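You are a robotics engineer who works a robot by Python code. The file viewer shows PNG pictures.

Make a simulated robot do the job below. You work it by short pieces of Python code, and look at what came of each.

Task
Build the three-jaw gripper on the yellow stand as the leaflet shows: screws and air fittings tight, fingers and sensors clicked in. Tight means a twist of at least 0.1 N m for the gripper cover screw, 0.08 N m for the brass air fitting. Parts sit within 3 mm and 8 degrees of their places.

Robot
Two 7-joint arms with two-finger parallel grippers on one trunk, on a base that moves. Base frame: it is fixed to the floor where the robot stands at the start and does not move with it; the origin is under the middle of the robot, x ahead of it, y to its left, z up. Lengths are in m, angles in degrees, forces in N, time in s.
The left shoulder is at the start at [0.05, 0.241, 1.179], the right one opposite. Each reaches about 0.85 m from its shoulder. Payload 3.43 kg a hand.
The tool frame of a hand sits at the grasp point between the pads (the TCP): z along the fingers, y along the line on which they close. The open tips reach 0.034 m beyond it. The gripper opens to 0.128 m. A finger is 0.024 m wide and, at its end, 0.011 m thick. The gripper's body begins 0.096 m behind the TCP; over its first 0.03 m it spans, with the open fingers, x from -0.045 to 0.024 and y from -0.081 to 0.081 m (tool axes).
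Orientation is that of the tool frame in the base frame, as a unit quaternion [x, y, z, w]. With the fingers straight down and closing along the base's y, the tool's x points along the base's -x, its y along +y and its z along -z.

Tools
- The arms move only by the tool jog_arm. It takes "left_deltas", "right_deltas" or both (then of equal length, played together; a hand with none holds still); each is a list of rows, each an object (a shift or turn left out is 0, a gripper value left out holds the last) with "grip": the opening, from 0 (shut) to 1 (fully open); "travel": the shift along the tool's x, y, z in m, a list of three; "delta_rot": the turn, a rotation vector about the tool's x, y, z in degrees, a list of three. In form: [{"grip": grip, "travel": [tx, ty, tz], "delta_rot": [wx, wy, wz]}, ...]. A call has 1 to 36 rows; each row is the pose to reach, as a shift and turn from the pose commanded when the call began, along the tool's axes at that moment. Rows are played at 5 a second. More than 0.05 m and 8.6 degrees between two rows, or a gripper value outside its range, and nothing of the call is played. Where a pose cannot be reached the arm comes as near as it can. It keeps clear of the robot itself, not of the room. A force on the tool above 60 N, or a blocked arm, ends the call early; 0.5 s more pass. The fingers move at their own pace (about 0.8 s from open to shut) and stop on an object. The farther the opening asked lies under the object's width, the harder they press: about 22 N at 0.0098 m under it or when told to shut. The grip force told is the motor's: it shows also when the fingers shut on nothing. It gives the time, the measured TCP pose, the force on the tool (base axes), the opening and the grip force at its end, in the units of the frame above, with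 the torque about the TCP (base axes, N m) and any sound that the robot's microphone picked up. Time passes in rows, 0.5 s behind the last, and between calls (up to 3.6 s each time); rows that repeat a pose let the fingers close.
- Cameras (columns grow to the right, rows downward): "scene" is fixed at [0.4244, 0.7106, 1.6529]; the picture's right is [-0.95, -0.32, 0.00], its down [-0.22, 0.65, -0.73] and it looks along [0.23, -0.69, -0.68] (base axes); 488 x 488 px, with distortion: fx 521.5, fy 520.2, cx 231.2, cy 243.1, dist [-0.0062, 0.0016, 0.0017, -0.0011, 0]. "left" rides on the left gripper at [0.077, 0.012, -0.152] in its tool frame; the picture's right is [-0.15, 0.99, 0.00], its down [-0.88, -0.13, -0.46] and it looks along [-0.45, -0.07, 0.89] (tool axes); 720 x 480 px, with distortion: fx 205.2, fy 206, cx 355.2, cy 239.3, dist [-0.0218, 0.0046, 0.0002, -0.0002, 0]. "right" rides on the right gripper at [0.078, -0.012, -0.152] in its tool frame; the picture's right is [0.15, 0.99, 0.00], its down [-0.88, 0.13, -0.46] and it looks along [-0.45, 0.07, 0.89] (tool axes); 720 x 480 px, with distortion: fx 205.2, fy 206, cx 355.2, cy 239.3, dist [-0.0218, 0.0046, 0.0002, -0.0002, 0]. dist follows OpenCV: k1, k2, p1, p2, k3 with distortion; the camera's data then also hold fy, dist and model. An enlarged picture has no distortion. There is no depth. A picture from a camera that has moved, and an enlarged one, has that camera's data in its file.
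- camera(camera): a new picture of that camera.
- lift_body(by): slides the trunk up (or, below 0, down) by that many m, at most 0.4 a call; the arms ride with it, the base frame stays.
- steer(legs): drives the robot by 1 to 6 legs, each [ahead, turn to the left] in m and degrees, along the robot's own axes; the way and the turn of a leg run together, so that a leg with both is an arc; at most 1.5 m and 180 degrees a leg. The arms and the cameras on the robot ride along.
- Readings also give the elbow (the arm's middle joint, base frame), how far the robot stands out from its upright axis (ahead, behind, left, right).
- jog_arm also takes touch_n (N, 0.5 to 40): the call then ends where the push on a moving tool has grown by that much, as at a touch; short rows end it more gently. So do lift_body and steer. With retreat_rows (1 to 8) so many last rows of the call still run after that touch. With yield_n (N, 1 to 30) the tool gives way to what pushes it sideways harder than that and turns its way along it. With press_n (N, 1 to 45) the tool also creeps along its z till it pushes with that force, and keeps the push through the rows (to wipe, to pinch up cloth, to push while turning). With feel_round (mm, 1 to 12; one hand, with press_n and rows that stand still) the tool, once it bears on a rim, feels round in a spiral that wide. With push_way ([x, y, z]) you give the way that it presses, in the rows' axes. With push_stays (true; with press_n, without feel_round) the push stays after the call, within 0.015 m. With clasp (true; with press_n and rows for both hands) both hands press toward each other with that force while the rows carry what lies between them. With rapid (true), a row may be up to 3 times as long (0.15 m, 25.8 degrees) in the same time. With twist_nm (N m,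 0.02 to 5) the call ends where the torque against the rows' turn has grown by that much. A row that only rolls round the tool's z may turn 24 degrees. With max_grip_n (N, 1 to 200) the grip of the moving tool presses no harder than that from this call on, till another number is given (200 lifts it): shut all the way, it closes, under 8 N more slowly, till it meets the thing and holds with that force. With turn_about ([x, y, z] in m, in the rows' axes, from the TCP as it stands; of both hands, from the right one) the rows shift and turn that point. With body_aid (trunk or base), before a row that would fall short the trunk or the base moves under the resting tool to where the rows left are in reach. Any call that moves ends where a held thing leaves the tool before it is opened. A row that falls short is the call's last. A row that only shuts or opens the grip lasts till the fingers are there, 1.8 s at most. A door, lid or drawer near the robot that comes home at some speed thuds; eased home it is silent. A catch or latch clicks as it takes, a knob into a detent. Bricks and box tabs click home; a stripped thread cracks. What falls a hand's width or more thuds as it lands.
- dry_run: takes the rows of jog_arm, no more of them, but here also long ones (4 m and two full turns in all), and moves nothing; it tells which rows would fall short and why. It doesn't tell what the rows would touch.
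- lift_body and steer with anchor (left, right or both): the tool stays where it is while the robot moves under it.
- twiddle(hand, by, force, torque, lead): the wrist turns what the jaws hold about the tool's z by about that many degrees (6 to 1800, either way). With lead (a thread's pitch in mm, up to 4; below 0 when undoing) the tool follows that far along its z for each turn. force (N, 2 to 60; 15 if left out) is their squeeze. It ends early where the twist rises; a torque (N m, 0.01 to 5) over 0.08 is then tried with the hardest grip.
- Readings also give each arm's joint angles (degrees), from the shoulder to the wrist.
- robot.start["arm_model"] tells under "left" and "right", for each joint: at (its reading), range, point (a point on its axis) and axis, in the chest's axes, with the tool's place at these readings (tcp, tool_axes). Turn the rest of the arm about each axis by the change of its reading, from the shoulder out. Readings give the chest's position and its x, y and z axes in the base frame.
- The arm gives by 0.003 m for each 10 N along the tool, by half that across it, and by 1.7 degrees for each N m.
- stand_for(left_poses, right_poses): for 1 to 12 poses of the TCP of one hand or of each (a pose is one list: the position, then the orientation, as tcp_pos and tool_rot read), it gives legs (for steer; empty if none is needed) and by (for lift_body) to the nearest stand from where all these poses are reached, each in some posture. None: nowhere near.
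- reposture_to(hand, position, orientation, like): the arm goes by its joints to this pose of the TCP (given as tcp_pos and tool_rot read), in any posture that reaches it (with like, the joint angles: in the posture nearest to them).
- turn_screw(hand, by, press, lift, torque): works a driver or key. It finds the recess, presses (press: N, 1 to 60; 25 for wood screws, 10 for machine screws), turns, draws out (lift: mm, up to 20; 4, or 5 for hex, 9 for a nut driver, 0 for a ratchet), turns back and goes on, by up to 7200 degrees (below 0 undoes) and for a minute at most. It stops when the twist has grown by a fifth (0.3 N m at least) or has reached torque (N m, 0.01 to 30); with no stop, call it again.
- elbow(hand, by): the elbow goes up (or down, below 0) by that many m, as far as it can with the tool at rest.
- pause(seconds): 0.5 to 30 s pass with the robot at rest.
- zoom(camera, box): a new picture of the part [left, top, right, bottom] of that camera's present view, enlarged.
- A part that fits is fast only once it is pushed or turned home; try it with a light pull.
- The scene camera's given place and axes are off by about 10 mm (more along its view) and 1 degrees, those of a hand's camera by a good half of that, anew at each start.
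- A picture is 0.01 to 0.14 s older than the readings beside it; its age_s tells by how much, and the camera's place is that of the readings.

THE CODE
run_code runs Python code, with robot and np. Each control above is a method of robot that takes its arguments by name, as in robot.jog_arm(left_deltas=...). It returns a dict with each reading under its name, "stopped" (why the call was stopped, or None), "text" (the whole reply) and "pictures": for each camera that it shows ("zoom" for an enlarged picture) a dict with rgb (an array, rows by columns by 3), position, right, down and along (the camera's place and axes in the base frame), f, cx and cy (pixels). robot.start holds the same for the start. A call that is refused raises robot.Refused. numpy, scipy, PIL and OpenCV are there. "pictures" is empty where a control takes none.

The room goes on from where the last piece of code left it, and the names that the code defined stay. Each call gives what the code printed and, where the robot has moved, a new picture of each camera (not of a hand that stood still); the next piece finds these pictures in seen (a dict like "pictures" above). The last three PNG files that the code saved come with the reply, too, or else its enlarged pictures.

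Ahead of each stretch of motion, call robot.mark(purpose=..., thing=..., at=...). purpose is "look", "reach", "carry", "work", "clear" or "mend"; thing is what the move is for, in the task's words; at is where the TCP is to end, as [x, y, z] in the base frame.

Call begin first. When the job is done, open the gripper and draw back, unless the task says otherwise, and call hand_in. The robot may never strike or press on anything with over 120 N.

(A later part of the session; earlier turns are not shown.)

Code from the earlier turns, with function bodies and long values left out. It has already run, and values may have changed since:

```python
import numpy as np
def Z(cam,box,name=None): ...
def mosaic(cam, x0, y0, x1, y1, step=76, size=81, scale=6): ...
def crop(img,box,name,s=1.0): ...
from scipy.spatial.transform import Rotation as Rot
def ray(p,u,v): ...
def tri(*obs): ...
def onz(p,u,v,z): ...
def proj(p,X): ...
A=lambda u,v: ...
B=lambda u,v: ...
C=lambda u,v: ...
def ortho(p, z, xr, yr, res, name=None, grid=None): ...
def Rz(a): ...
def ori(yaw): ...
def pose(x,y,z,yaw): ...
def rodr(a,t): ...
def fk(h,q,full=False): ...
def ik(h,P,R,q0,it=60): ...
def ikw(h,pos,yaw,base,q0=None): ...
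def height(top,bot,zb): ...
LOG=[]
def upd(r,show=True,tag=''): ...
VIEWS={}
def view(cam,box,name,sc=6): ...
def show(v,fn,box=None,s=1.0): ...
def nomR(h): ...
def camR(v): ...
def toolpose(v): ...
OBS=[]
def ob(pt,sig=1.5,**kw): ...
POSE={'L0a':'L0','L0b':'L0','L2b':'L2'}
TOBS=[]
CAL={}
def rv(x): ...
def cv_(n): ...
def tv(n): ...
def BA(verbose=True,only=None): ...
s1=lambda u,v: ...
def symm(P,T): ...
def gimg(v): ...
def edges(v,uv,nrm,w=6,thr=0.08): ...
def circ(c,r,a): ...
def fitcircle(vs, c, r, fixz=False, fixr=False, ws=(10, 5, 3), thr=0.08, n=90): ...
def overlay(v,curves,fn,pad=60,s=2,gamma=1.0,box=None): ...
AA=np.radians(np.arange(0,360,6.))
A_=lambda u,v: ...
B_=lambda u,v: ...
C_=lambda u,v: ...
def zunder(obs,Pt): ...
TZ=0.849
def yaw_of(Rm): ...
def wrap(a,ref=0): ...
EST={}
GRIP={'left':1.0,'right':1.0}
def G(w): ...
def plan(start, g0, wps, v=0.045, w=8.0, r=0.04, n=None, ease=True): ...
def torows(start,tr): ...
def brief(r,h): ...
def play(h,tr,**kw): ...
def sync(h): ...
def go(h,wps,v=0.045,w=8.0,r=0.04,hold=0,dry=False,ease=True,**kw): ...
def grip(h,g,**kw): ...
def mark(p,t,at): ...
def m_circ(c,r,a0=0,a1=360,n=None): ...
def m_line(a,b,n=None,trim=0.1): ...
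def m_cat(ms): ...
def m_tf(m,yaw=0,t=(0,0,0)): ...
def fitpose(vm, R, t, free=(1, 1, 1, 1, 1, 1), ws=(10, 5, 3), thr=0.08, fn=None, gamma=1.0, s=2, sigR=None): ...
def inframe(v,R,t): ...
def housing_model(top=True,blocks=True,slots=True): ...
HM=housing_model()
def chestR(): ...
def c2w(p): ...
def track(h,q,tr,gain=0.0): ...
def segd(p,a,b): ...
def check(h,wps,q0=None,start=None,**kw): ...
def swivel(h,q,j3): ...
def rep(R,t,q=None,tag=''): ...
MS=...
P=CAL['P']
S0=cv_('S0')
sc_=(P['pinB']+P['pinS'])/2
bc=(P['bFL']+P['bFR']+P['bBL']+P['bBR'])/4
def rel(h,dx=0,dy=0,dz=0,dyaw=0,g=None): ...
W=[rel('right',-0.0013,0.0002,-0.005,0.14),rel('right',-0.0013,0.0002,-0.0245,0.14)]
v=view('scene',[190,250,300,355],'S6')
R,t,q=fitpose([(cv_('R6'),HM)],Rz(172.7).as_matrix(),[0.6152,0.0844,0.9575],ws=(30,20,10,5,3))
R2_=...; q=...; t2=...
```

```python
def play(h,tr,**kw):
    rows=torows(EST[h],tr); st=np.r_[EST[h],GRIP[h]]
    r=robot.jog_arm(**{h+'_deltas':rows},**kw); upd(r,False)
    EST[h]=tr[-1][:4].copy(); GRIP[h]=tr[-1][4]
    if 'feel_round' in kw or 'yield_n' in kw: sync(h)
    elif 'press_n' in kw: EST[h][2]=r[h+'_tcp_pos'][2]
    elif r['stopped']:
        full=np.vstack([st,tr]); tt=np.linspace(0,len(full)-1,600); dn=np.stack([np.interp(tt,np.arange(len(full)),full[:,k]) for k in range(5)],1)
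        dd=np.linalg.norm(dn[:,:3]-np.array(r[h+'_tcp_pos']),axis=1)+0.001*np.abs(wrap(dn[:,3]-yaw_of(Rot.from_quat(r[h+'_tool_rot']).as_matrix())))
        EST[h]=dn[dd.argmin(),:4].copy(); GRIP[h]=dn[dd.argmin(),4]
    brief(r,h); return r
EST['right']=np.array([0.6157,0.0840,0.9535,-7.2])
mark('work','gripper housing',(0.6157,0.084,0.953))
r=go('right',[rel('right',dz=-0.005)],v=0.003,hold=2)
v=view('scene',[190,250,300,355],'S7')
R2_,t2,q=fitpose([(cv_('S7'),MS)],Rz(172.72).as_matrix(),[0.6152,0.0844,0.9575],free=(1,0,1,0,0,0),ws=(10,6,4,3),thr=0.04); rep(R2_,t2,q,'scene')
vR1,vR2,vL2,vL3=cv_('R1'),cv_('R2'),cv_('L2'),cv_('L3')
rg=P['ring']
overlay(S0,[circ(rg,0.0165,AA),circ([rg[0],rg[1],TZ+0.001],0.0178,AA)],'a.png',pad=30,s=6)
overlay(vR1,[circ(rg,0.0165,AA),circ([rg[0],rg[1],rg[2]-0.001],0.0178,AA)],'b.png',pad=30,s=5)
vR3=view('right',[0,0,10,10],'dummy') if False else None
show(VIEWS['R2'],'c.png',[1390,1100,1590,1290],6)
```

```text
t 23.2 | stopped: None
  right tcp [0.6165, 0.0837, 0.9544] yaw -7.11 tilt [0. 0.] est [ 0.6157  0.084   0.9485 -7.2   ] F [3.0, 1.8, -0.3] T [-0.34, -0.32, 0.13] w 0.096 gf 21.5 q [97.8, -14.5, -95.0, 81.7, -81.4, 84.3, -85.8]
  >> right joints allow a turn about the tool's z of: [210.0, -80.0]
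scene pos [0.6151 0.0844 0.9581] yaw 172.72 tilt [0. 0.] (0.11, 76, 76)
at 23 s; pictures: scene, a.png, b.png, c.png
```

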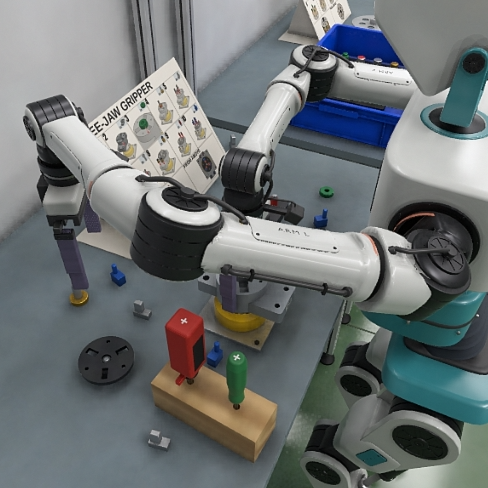

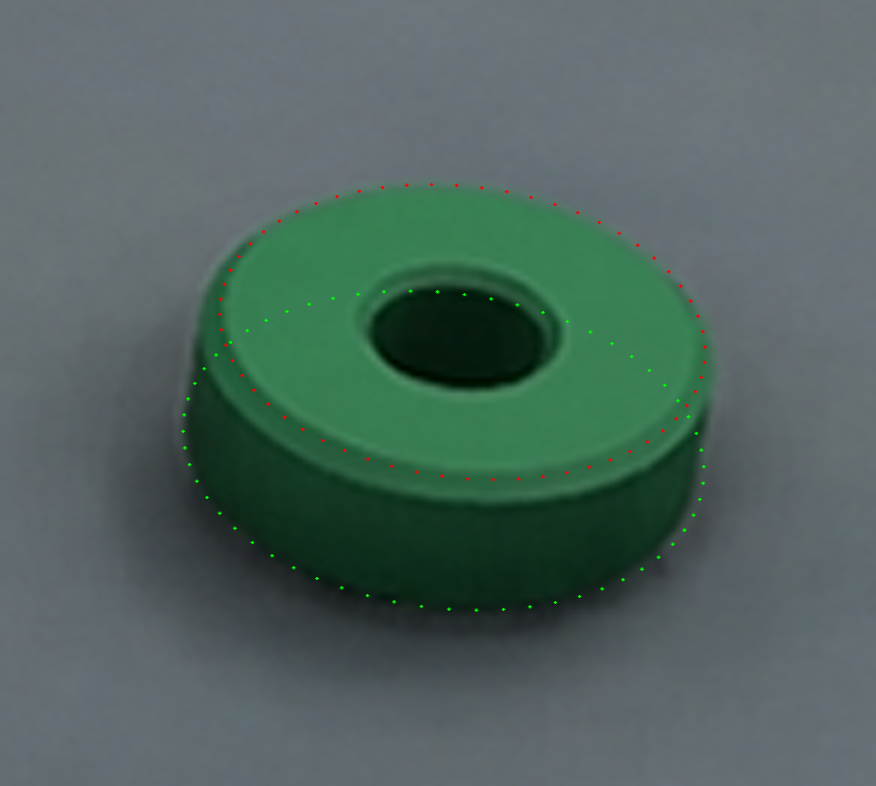

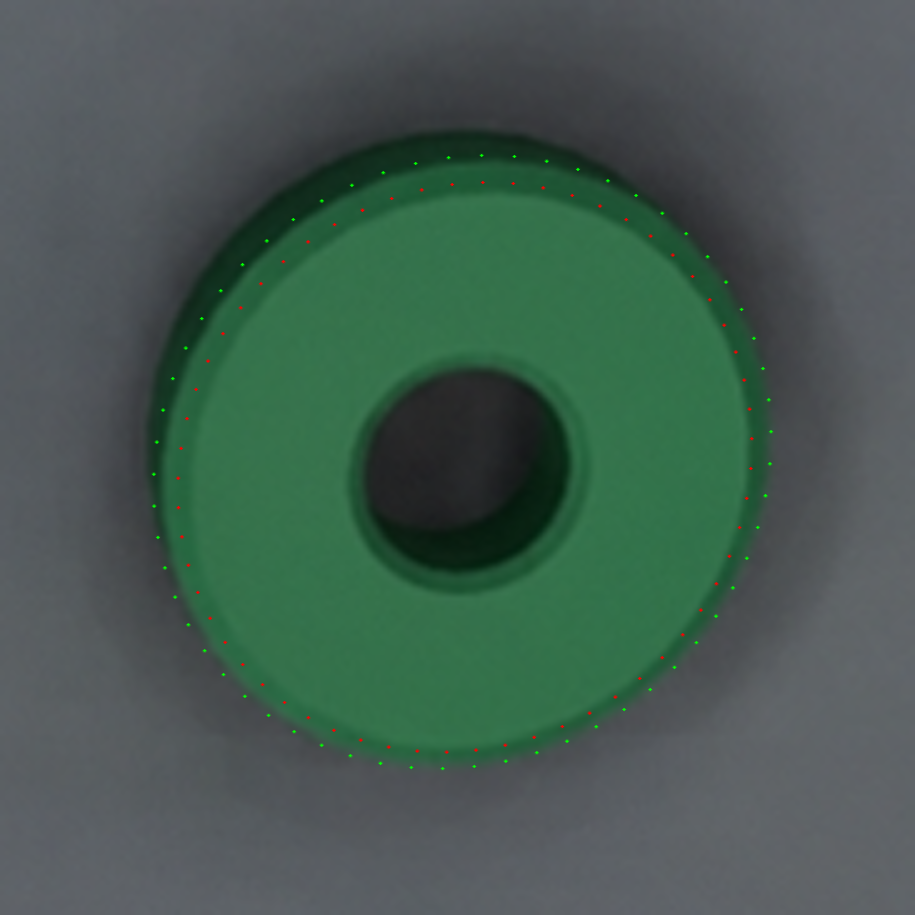

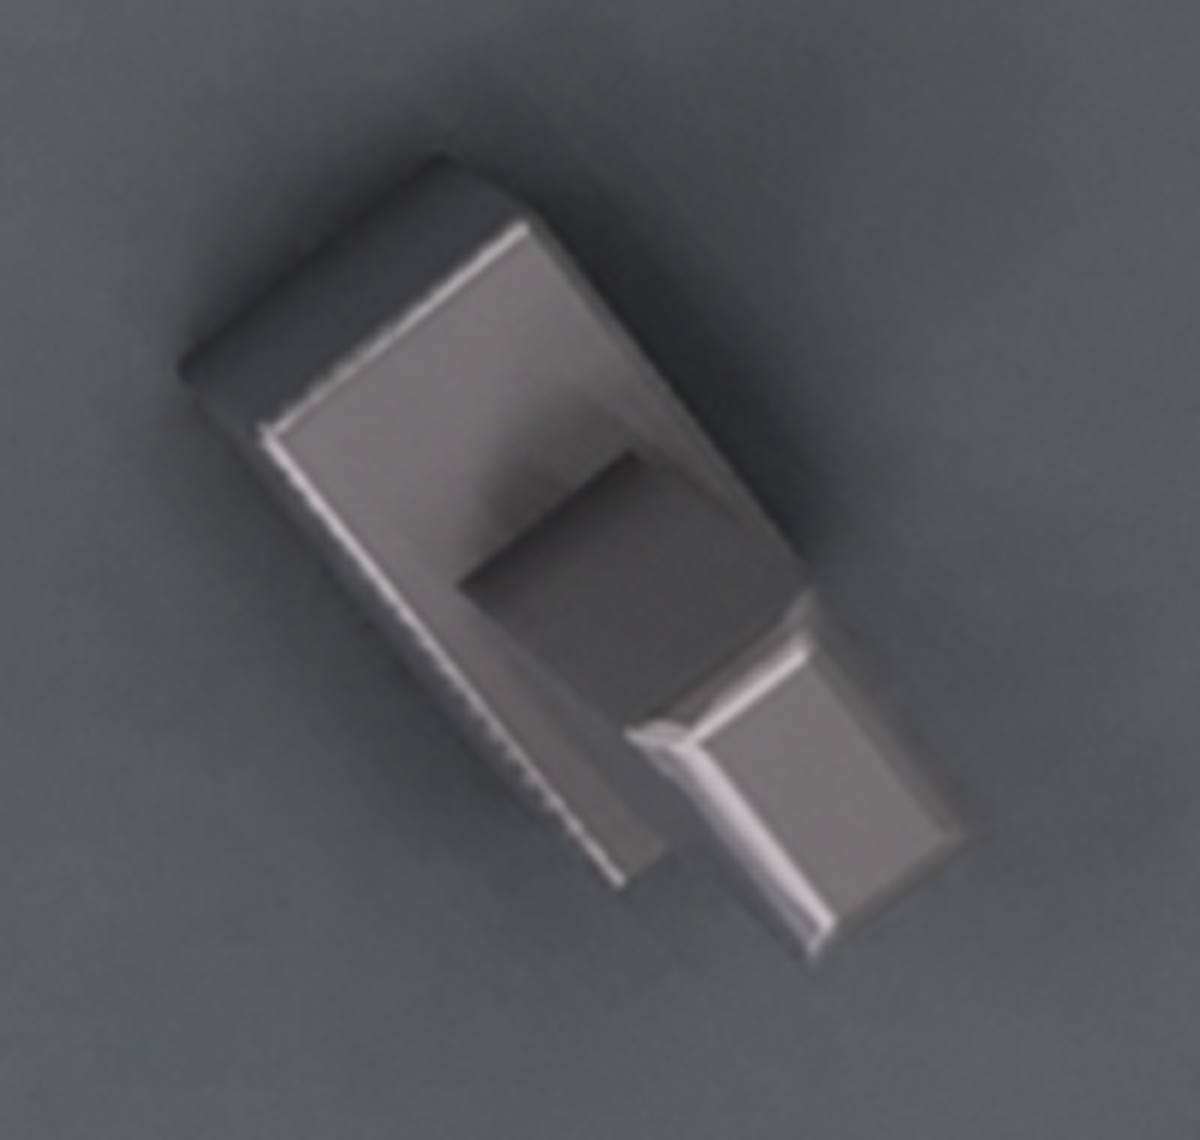

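```python
mark('clear','gripper housing',EST['right'])
r=grip('right',G(0.116))
W=[(0.6157,0.084,1.025,-7.2,G(0.116)),(0.60,0.0,1.025,-7.2,G(0.10)),(rg[0],rg[1],0.97,-15,G(0.055)),(rg[0],rg[1],0.915,-15,G(0.055))]
check('right',W,r=[0.025,0.05,0.05])
```

```text
t 24.6 | stopped: None
  right tcp [0.6168, 0.0841, 0.955] yaw -7.11 tilt [0. 0.] est [ 0.6157  0.084   0.9485 -7.2   ] F [-0.1, 0.5, 0.5] T [0.02, -0.02, 0.03] w 0.1161 gf 0.1 q [97.8, -14.6, -95.0, 81.4, -81.4, 84.4, -85.9]
  >> right joints allow a turn about the tool's z of: [200.0, -80.0]
15 rows; end q [  92.   74.  -99.  136.  -95.   85. -111.] elbow [ 0.336 -0.571  1.181] margins [66.  9. 48.  7. 69. 24. 61.] axis clearance {'red': 0.262, 'green': 0.295}
at 25 s; pictures: scene, right
```

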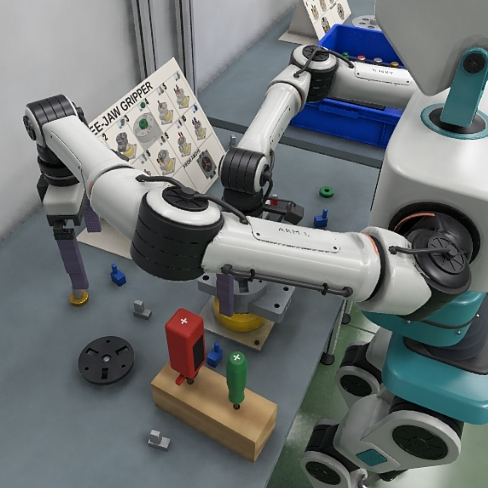

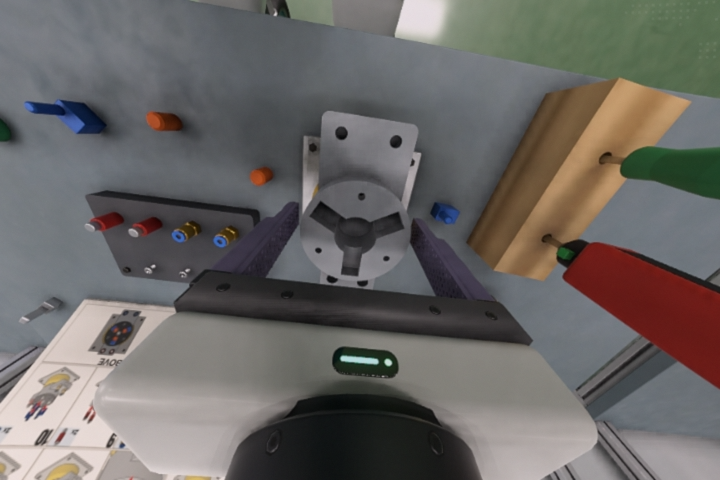

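```python
HPt=np.array([0.6152,0.0844,0.958]); HPy=172.72; HPR=Rz(HPy).as_matrix()
def hw(x,y,z=0): return HPt+HPR@np.array([x,y,z])
def locate(n,M,Rw=HPR,tw=HPt,ws=(24,12,6,3),fn=None,thr=0.08,set_=False,gamma=1.0,free=None):
    v=cv_(n); h=v['cam']
    if free is None:
        R,t,q=fitpose([(v,M)],Rw,tw,free=(1,1,1,0,0,0),ws=ws[:2],thr=thr)
        R,t,q=fitpose([(v,M)],R,t,ws=ws[1:],fn=fn,thr=thr,gamma=gamma,s=1.5)
    else: R,t,q=fitpose([(v,M)],Rw,tw,free=free,ws=ws,fn=fn,thr=thr,gamma=gamma,s=1.5)
    D=Rw@R.T; pt=tw+D@(v['pt']-t); Rt=D@v['Rt']
    e=np.r_[pt,wrap(yaw_of(Rt),EST[h][3])]
    print('located',h,e.round(5),'tilt',np.degrees(Rt[:2,2]).round(2),'vs est',((e-EST[h])*[1000,1000,1000,1]).round(2),'vs reading',((pt-v['pt'])*1000).round(2),q)
    if set_: EST[h]=e
    w=dict(v); w.update(position=tw+D@(v['position']-t),right=D@v['right'],down=D@v['down'],along=D@v['along'],pt=pt,Rt=Rt)
    return w
view('right',[260,110,450,300],'R8'); locate('R8',HM,set_=True)
x,y=EST['right'][:2]
W=[(x,y,1.025,-7.2,G(0.116)),(0.60,0.0,1.025,-7.2,G(0.10)),(rg[0],rg[1],0.97,-15,G(0.055)),(rg[0],rg[1],0.912,-15,G(0.055))]
mark('reach','green ring',W[-1])
r=go('right',W,r=[0.025,0.05,0.05])
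v=view('right',[295,160,415,260],'R9'); show(v,'a.png')
```

```text
located right [ 0.6159  0.0845  0.9532 -7.3005] tilt [ 0.15 -0.  ] vs est [ 0.16  0.53  4.65 -0.1 ] vs reading [-1.2  -0.38 -2.56] (0.36, 351, 361)
t 27.9 | stopped: None
  right tcp [0.526, -0.3431, 0.9077] yaw -14.95 tilt [ 0.11 -0.01] est [  0.5284  -0.3424   0.912  -15.    ] F [0.8, -0.1, 0.9] T [-0.01, 0.0, 0.03] w 0.0555 gf 0.1 q [90.4, 74.5, -99.2, 136.5, -96.4, 83.8, -111.2]
  >> right joints allow a turn about the tool's z of: [280.0, -60.0]
at 28 s; pictures: scene, right, a.png
```

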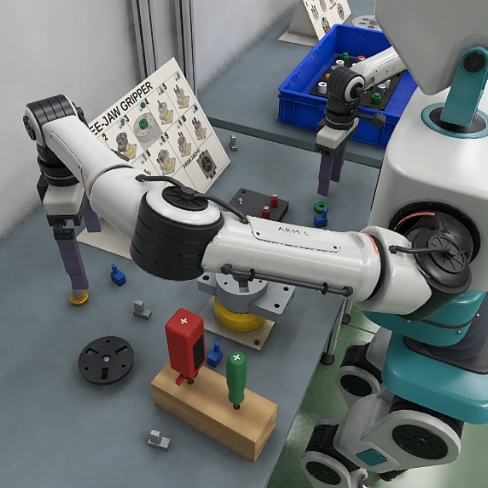

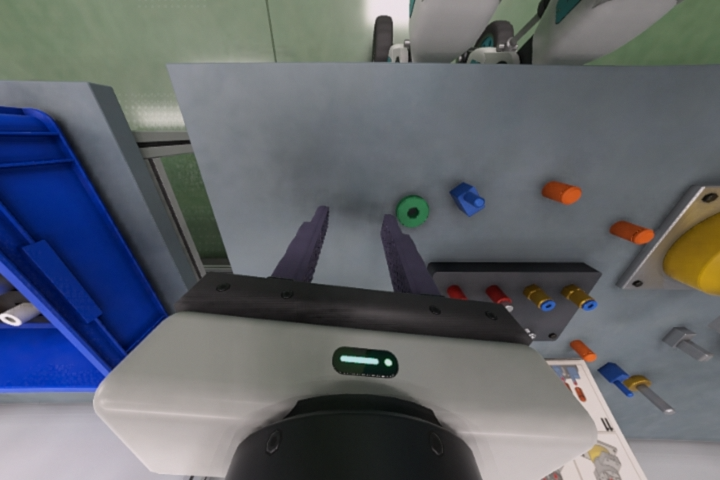

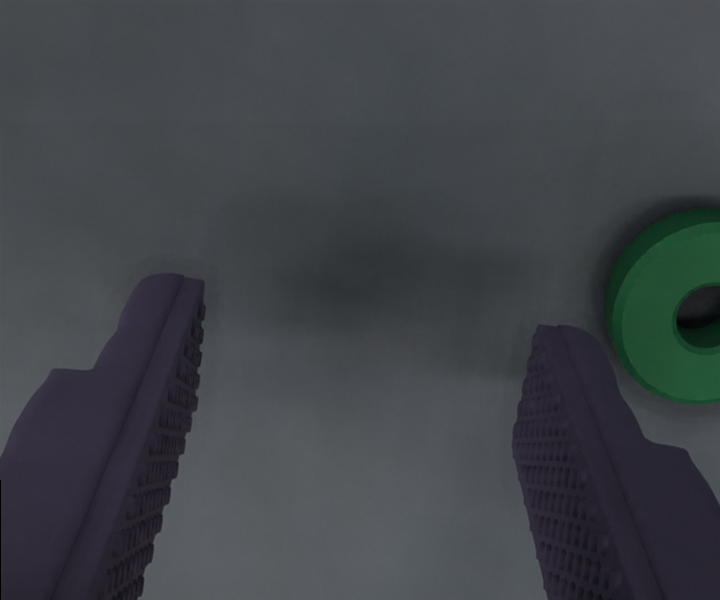

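```python
print(LOG[-1]['text'])
v=view('right',[375,160,665,330],'R9b'); show(v,'a.png')
v=view('scene',[260,150,370,260],'S9'); show(v,'b.png',s=2)
v9=cv_('R9b')
for k in ('finR','tip2','tip1','sen1','fit1','fit2'): print(k,proj(v9,P[k]).round(0))
```

```text
time_s: 27.9
left_tcp_pos: [0.8709, 0.1706, 1.0408]
left_tool_rot: [-0.175, 0.985, 0.0, 0.001]
left_ft_force: [0.4, 0.2, 0.3]
left_torque: [0.02, 0.07, 0.0]
left_gripper_width: 0.1279
left_finger_force: 0.1
left_joint angles: [113.1, 34.3, -114.0, 66.3, -68.6, 88.3, -123.6]
left_elbow: [0.6168, 0.3297, 1.2757]
right_tcp_pos: [0.526, -0.3431, 0.9077]
right_tool_rot: [0.13, 0.991, 0.0, 0.001]
right_ft_force: [0.8, -0.1, 0.9]
right_torque: [-0.01, 0.0, 0.03]
right_gripper_width: 0.0555
right_finger_force: 0.1
right_joint angles: [90.4, 74.5, -99.2, 136.5, -96.4, 83.8, -111.2]
right_elbow: [0.3338, -0.5726, 1.1772]
right joints allow a turn about the tool's z of: [280.0, -60.0]
trunk travel left (down, up): [-0.35, 0.051]
robot x, y, heading: [0.2645, -0.0232, -8.5]
stands out: [0.625, 0.28, 0.471, 0.596]
chest position: [0.2636, -0.0191, 1.1799]
chest axes: [[0.989, -0.1482, 0.0], [0.1482, 0.989, -0.0001], [0.0, 0.0001, 1.0]]
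finR [628. 250.]
tip2 [1212.  206.]
tip1 [1669.  458.]
sen1 [813. 894.]
fit1 [1324.  880.]
fit2 [1062.  876.]
at 28 s; pictures: a.png, b.png
```

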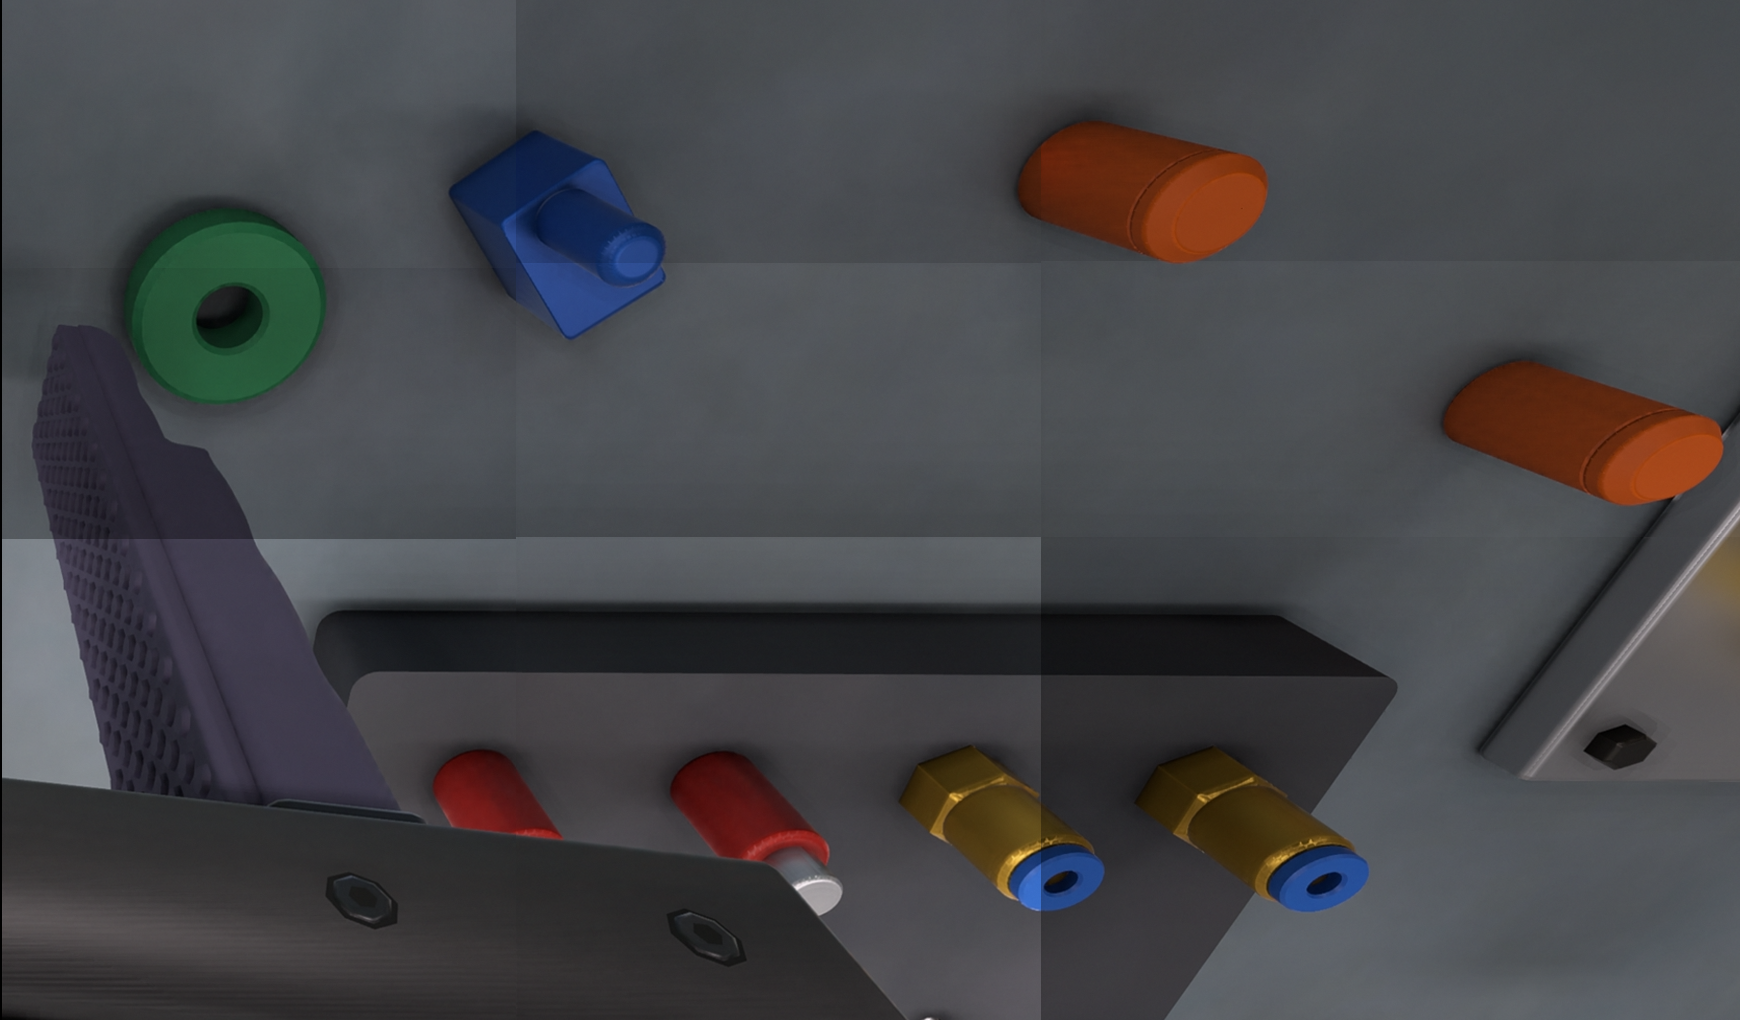

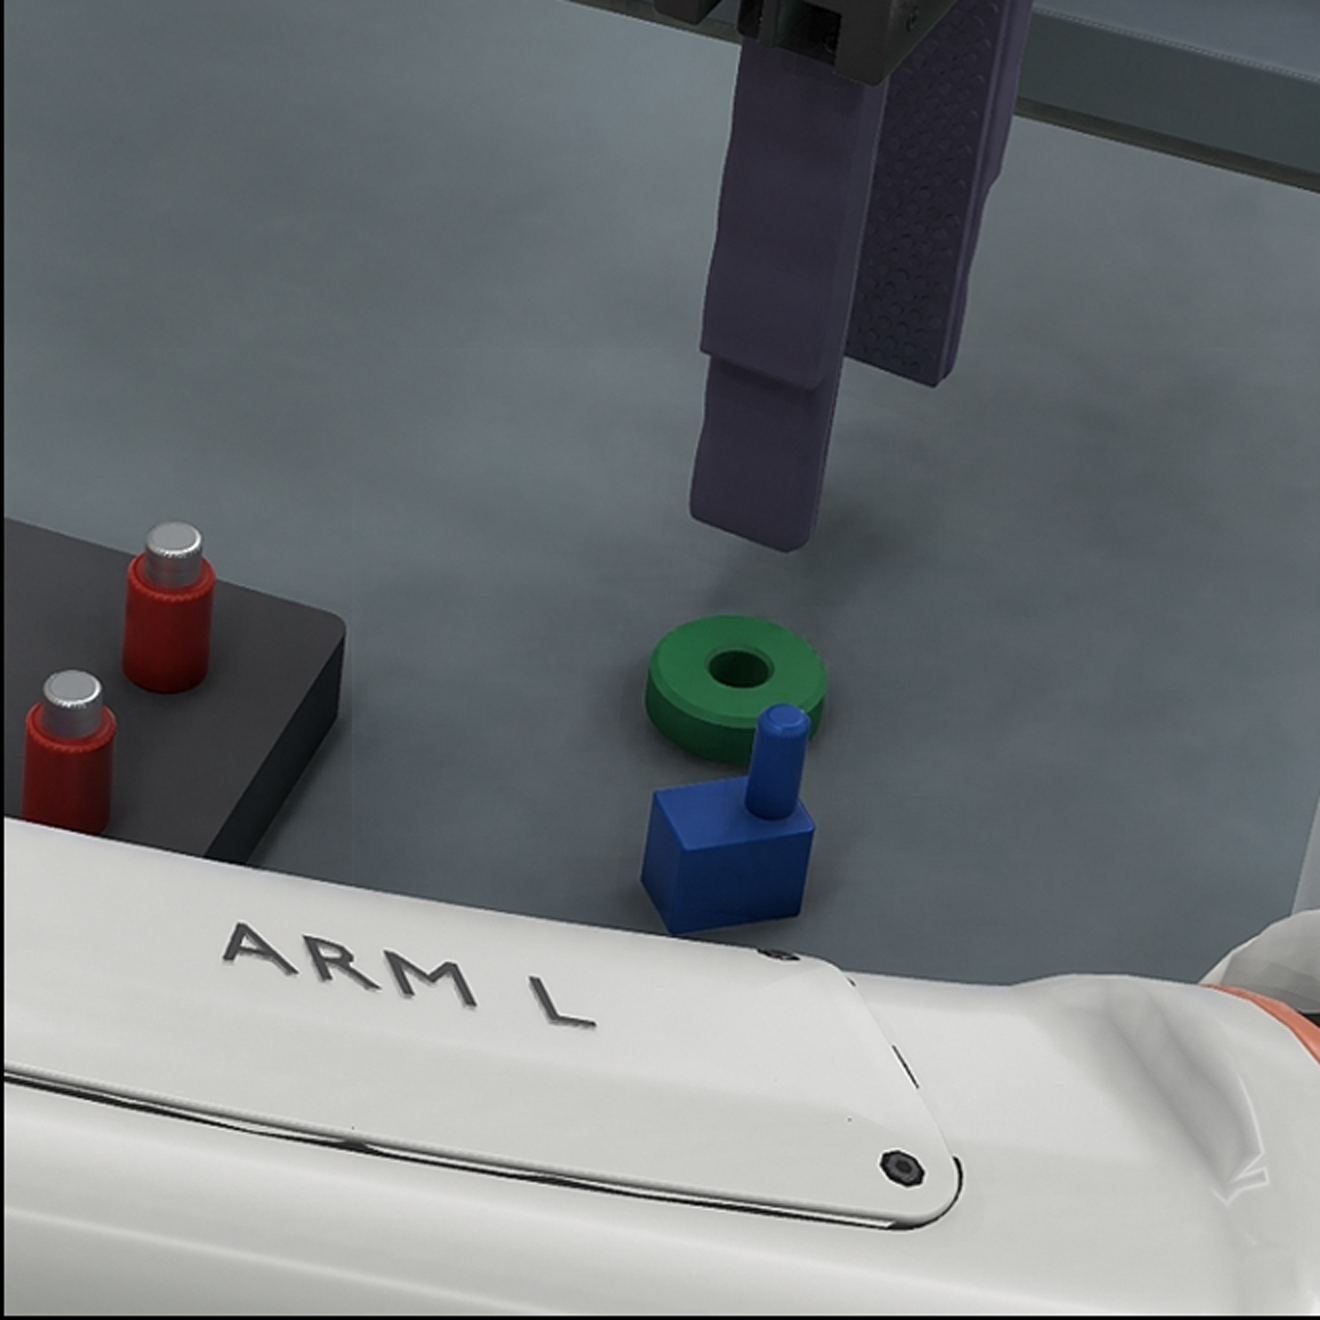

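```python
for k,uv in dict(finR=(635,256),tip2=(1219,211),tip1=(1677,465),fit2=(1062,881),fit1=(1324,883),bBR=(1623,745),ring2=(231,317)).items(): ob(k,2,R9b=uv)
ob('ring2',S9=(370.5,333.5))
BA(only=['ring2','ring'])
P=CAL['P']; S0=cv_('S0')
v=cv_('R9b'); print(v['pt'],yaw_of(v['Rt']),EST['right'])
RM=m_cat([m_circ((0,0,0),0.016),m_circ((0,0,0),0.007)])
print(fitcircle([(v,(0,360)),(cv_('S9'),(0,360))],P['ring2']+[0,0,0.0005],0.016,ws=(4,3)),fitcircle([(v,(0,360)),(cv_('S9'),(0,360))],P['ring2']+[0,0,0.0005],0.007,ws=(4,3)))
sc_=(P['pinB']+P['pinS'])/2; print(sc_,P['w4b'])
```

```text
rms 0.6314193508078744 worst [(('L2b', 'w1'), 1.9), (('L2', 'jawL1'), 1.7), (('R2g', 'tPB'), 1.6), (('R1', 'finR'), 1.5), (('S0', 'w1'), 1.4)]
scene [ 7.19 -5.6  -3.19] [ 0.29  0.14 -0.11] sd [1.41 1.28 1.81] [0.07 0.06 0.06]
left [-2.11 -2.95  0.37] [-0.37 -0.19  0.24] sd [0.45 0.15 0.94] [0.06 0.08 0.07]
right [  2.99   0.94 -12.31] [ 0.17 -0.35  0.57] sd [0.46 0.16 0.95] [0.05 0.09 0.07]
L0 [0.28 0.24 0.09] [-0.01 -0.01  0.04]
L2 [-0.03  0.28  0.25] [-0.03 -0.02 -0.04]
L3 [-0.76  0.07 -0.96] [ 0.02  0.02 -0.02]
R0 [ 0.23 -0.19  0.14] [-0.01 -0.01 -0.01]
R1 [-0.03  0.94 -0.2 ] [ 0.11  0.02 -0.1 ]
R2 [-0.   -0.3   0.15] [ 0.   -0.01  0.06]
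R3 [ 0.02 -0.27  0.18] [-0.  0.  0.]
R5 [ 0.67 -0.15  0.62] [-0.01 -0.02  0.06]
R9b [-0.45 -0.48 -0.34] [ 0.01 -0.03  0.03]
ring [ 0.5285 -0.3422  0.8606] [0.4 0.5 1.1]
ring2 [ 0.5291 -0.2791  0.8603] [0.5 0.6 1.2]
[ 0.5253 -0.342   0.9068] -15.108455506933023 [  0.5284  -0.3424   0.912  -15.    ]
(array([ 0.5295, -0.2793,  0.8604,  0.016 ]), 0.16, [59, 75]) (array([ 0.5294, -0.2793,  0.8605,  0.007 ]), 0.14, [81, 56])
[0.6151 0.0844 0.9188] [0.6785 0.2504 0.8487]
at 28 s; pictures: none, as the robot has not moved
```

```python
EST['right']=np.array([0.5253,-0.342,0.9068,-15.1]); rg=np.array([0.5295,-0.2793,0.8605])
W=[(rg[0],rg[1],0.912,-75),(rg[0],rg[1],0.888,-75)]
check('right',W,r=0.008)
mark('mend','green ring',W[-1])
r=go('right',W,r=0.008,v=0.02)
v=view('right',[295,170,415,260],'R10'); 
R,t,q=fitpose([(tv('R10'),RM)],np.eye(3),[0,0,0.0275],free=(1,1,1,0,0,0),ws=(24,12,6,3),fn='a.png',s=3,gamma=0.7); print(t,q)
```

```text
10 rows; end q [  86.   61. -100.  137. -101.   83.  -36.] elbow [ 0.404 -0.549  1.166] margins [80. 73. 47.  6. 63. 30. 66.] axis clearance {'red': 0.59, 'green': 0.598}
t 30.5 | stopped: None
  right tcp [0.5317, -0.2807, 0.8908] yaw -74.79 tilt [ 0.09 -0.07] est [  0.5295  -0.2793   0.888  -75.    ] F [-0.7, 0.2, 0.3] T [-0.03, -0.02, 0.04] w 0.0555 gf 0.1 q [86.1, 60.7, -98.9, 136.9, -100.4, 83.1, -36.8]
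  >> right joints allow a turn about the tool's z of: [210.0, -130.0]
[ 0.0056 -0.0012  0.0279] (0.87, 46, 96)
at 31 s; pictures: scene, right, a.png
```

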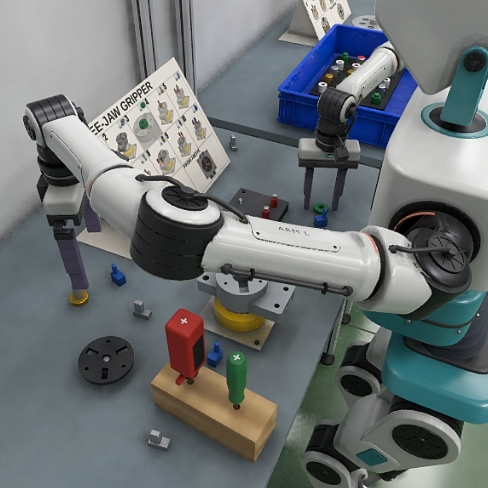

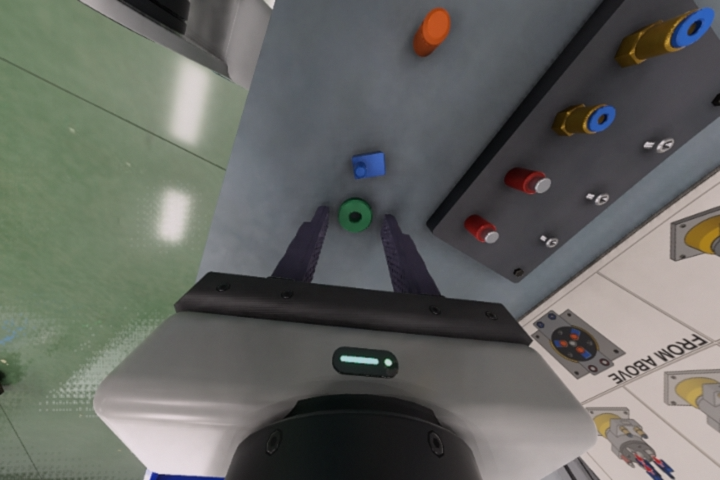

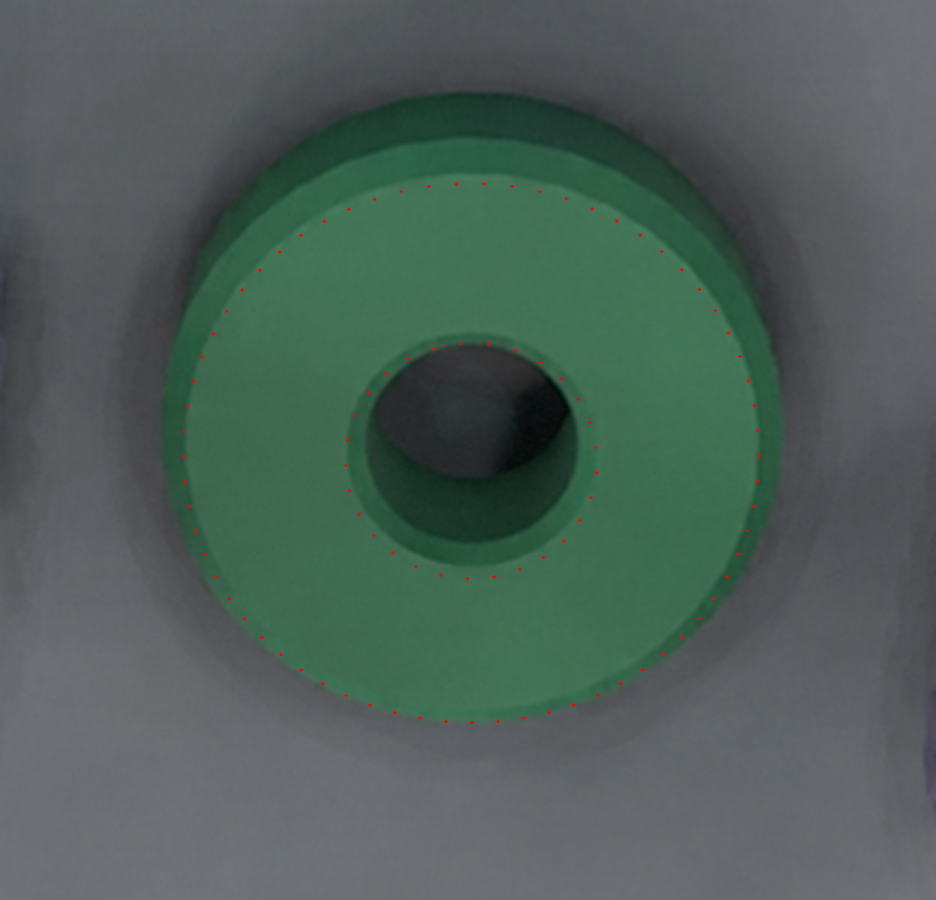

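```python
v=view('right',[330,90,630,290],'R10b'); show(v,'a.png')
v9=cv_('R10b')
for k in ('finR','ring2','sen1','sen2','fit2','tbR','scr3'): print(k,proj(v9,P[k]).round(0))
print(v9['pt'],VIEWS['R10b']['position'],VIEWS['R10']['position'])
v=view('scene',[260,150,370,260],'S10'); show(v,'b.png',s=2)
```

```text
finR [188. 487.]
ring2 [140. 784.]
sen1 [1304.  563.]
sen2 [984. 880.]
fit2 [1674.  151.]
tbR [1150. 1097.]
scr3 [1361.  914.]
[ 0.5317 -0.2797  0.8901] [ 0.4999 -0.2067  1.0414] [ 0.4999 -0.2067  1.0414]
at 31 s; pictures: a.png, b.png
```

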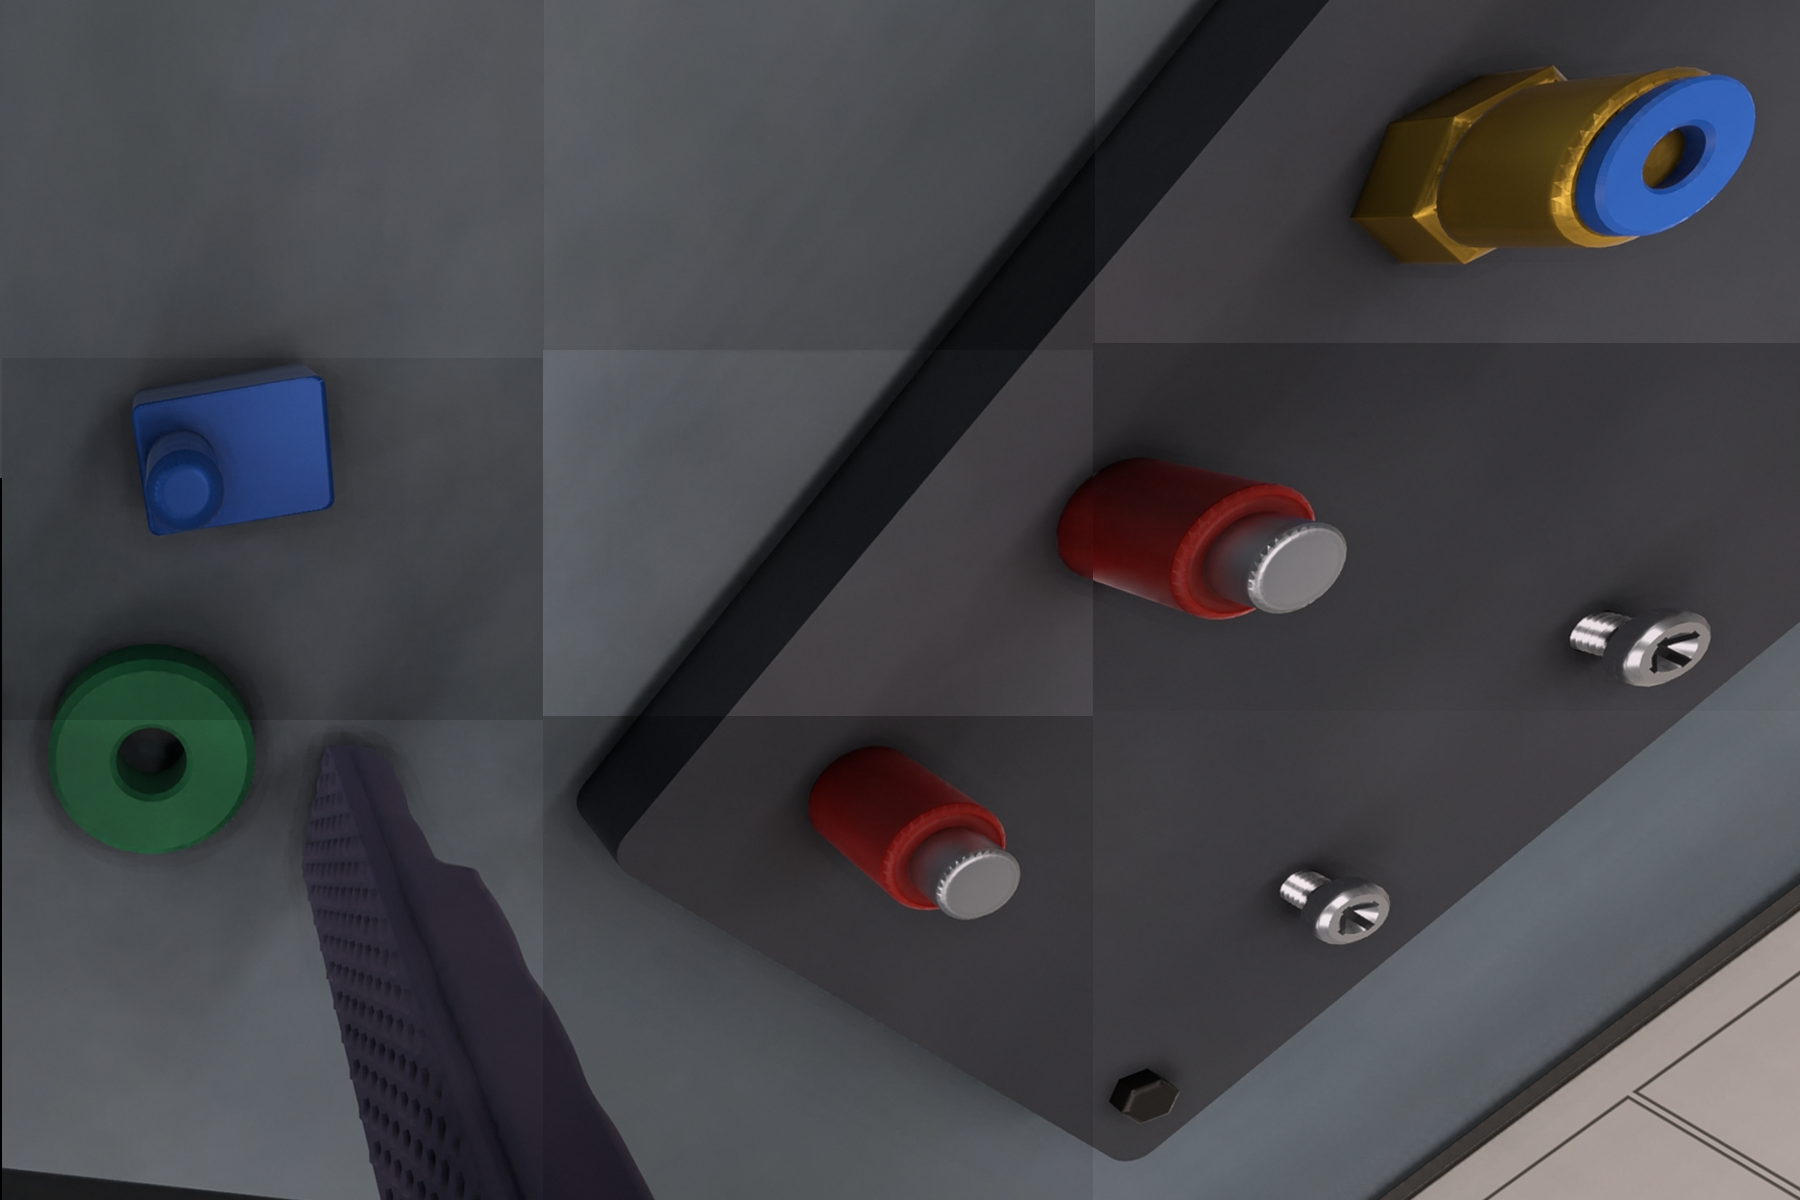

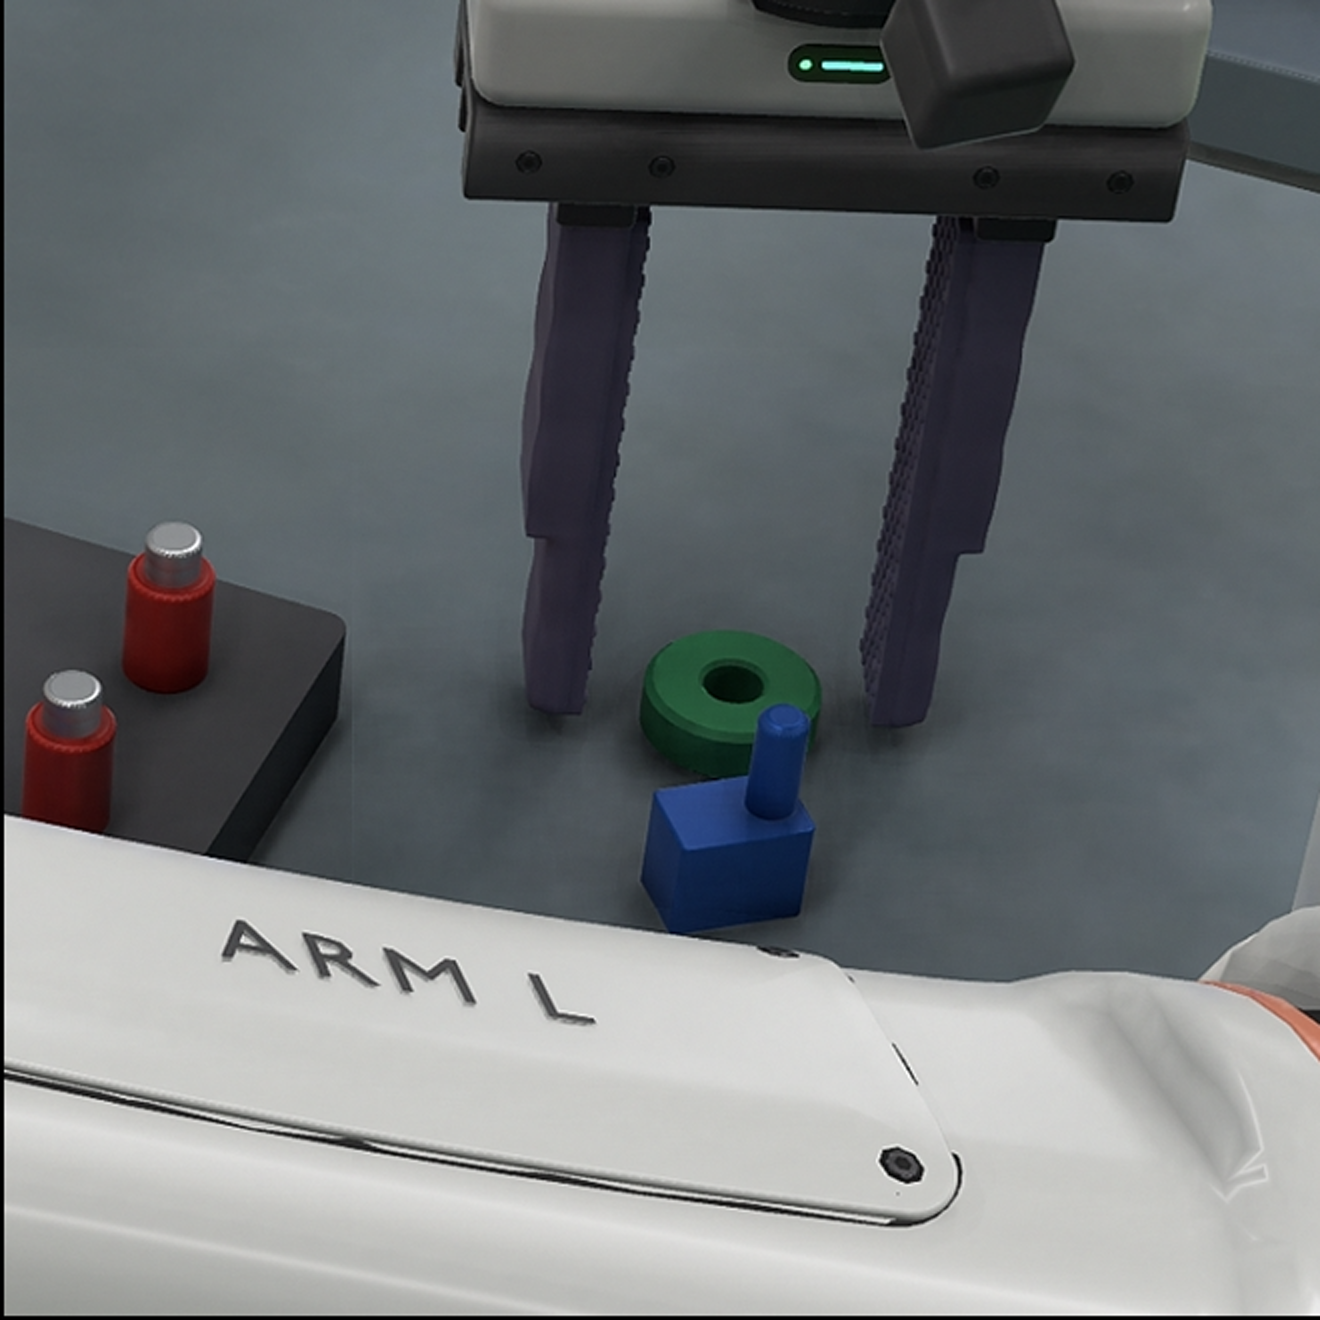

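```python
for k,uv in dict(finR=(184,493),sen1=(1302,566),sen2=(982,883),fit2=(1674,156),tbR=(1150,1100),scr3=(1360,916),scr2=(1677,650),ring3=(151,762)).items(): ob(k,2,R10b=uv)
ob('ring3',S10=(366.5,340.5)); POSE['R10']='R10b'
VIEWS['S10']['attach']='R10b'
for p,uv in dict(s4=(527,162),s3=(662,167),s2=(986,177),s1=(1120,182)).items(): TOBS.append(('S10',p,uv[0]/2-0.25,uv[1]/2-0.25,1.0))
OBS[:]=[o for o in OBS if o[1]!='ring2']
BA(only=['ring3','w4b','pinB','pinS','hA'])
P=CAL['P']; S0=cv_('S0')
v=cv_('R10b'); print(v['pt'],yaw_of(v['Rt']),EST['right'])
R,t,q=fitpose([(tv('R10'),RM)],np.eye(3),[0.0063,-0.0012,0.0279],free=(1,1,1,0,0,0),ws=(3,3,2)); print(t,q)
print(v['Rt'].T@(P['ring3']-v['pt']))
```

```text
rms 0.6245247623611773 worst [(('L2b', 'w1'), 1.9), (('L2', 'jawL1'), 1.7), (('R1', 'fit2'), 1.7), (('R2g', 'tPB'), 1.6), (('S0', 'w1'), 1.5)]
scene [ 7.1  -5.74 -2.95] [ 0.29  0.15 -0.11] sd [1.39 1.27 1.79] [0.07 0.06 0.06]
left [-2.04 -2.94  0.32] [-0.37 -0.19  0.24] sd [0.43 0.14 0.94] [0.06 0.08 0.07]
right [  3.08   0.91 -12.37] [ 0.17 -0.37  0.57] sd [0.44 0.15 0.94] [0.05 0.08 0.07]
L0 [0.28 0.19 0.12] [-0.01 -0.01  0.03]
L2 [-0.04  0.21  0.34] [-0.02 -0.02 -0.04]
L3 [-0.81  0.05 -0.88] [ 0.02  0.02 -0.02]
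R0 [ 0.22 -0.22  0.12] [-0.01 -0.01 -0.01]
R1 [-0.09  0.81 -0.1 ] [ 0.12  0.02 -0.09]
R10b [ 0.26  0.49 -0.54] [-0.01  0.   -0.02]
R2 [-0.06 -0.33  0.22] [ 0.   -0.01  0.07]
R3 [-0.05 -0.34  0.25] [-0.  0.  0.]
R5 [ 0.62 -0.2   0.7 ] [-0.01 -0.02  0.06]
R9b [-0.43 -0.56 -0.27] [ 0.01 -0.03  0.03]
hA [ 0.6876 -0.3812  0.8974] [0.4 0.5 1.1]
pinB [0.6191 0.1171 0.9191] [0.6 0.6 1.2]
pinS [0.6109 0.0515 0.9189] [0.6 0.6 1.3]
ring3 [ 0.5294 -0.2738  0.8608] [0.5 0.8 1.5]
w4b [0.6784 0.2503 0.8488] [0.7 0.7 1.2]
[ 0.532  -0.2793  0.8896] -74.89643079511106 [  0.5295  -0.2793   0.888  -75.    ]
[ 0.0057 -0.0012  0.0292] (0.1, 87, 96)
[ 0.0061 -0.0011  0.0288]
at 31 s; pictures: none, as the robot has not moved
```

```python
def trel(h,t,dyaw=0,g=None):
    d=ori(EST[h][3]).as_matrix()@np.array(t); return rel(h,d[0],d[1],d[2],dyaw,g)
EST['right']=np.array([0.532,-0.2793,0.8896,-74.9])
T_=trel('right',(0.0059,-0.0011,0.0028))
mark('reach','green ring',T_)
tr=plan(EST['right'],GRIP['right'],[T_+(G(0.046),)],v=0.004)
tr=np.vstack([tr,np.r_[T_,0.0]])
r=play('right',tr)
v=view('right',[295,170,415,260],'R11'); 
R,t,q=fitpose([(tv('R11'),RM)],np.eye(3),[0,0,0.0262],free=(1,1,1,0,0,0),ws=(6,4,3),fn='a.png',s=3,gamma=0.7); print(t,q)
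```

```text
t 32.5 | stopped: None
  right tcp [0.5287, -0.2755, 0.8857] yaw -74.79 tilt [ 0.09 -0.07] est [  0.5294  -0.2739   0.8868 -74.9   ] F [0.0, -0.2, 0.5] T [-0.04, 0.02, -0.04] w 0.0335 gf 22.0 q [85.4, 60.1, -99.2, 137.3, -101.4, 82.8, -35.6]
  >> right joints allow a turn about the tool's z of: [210.0, -130.0]
[ 0.0022 -0.0002  0.0211] (0.55, 57, 96)
at 33 s; pictures: scene, right, a.png
```

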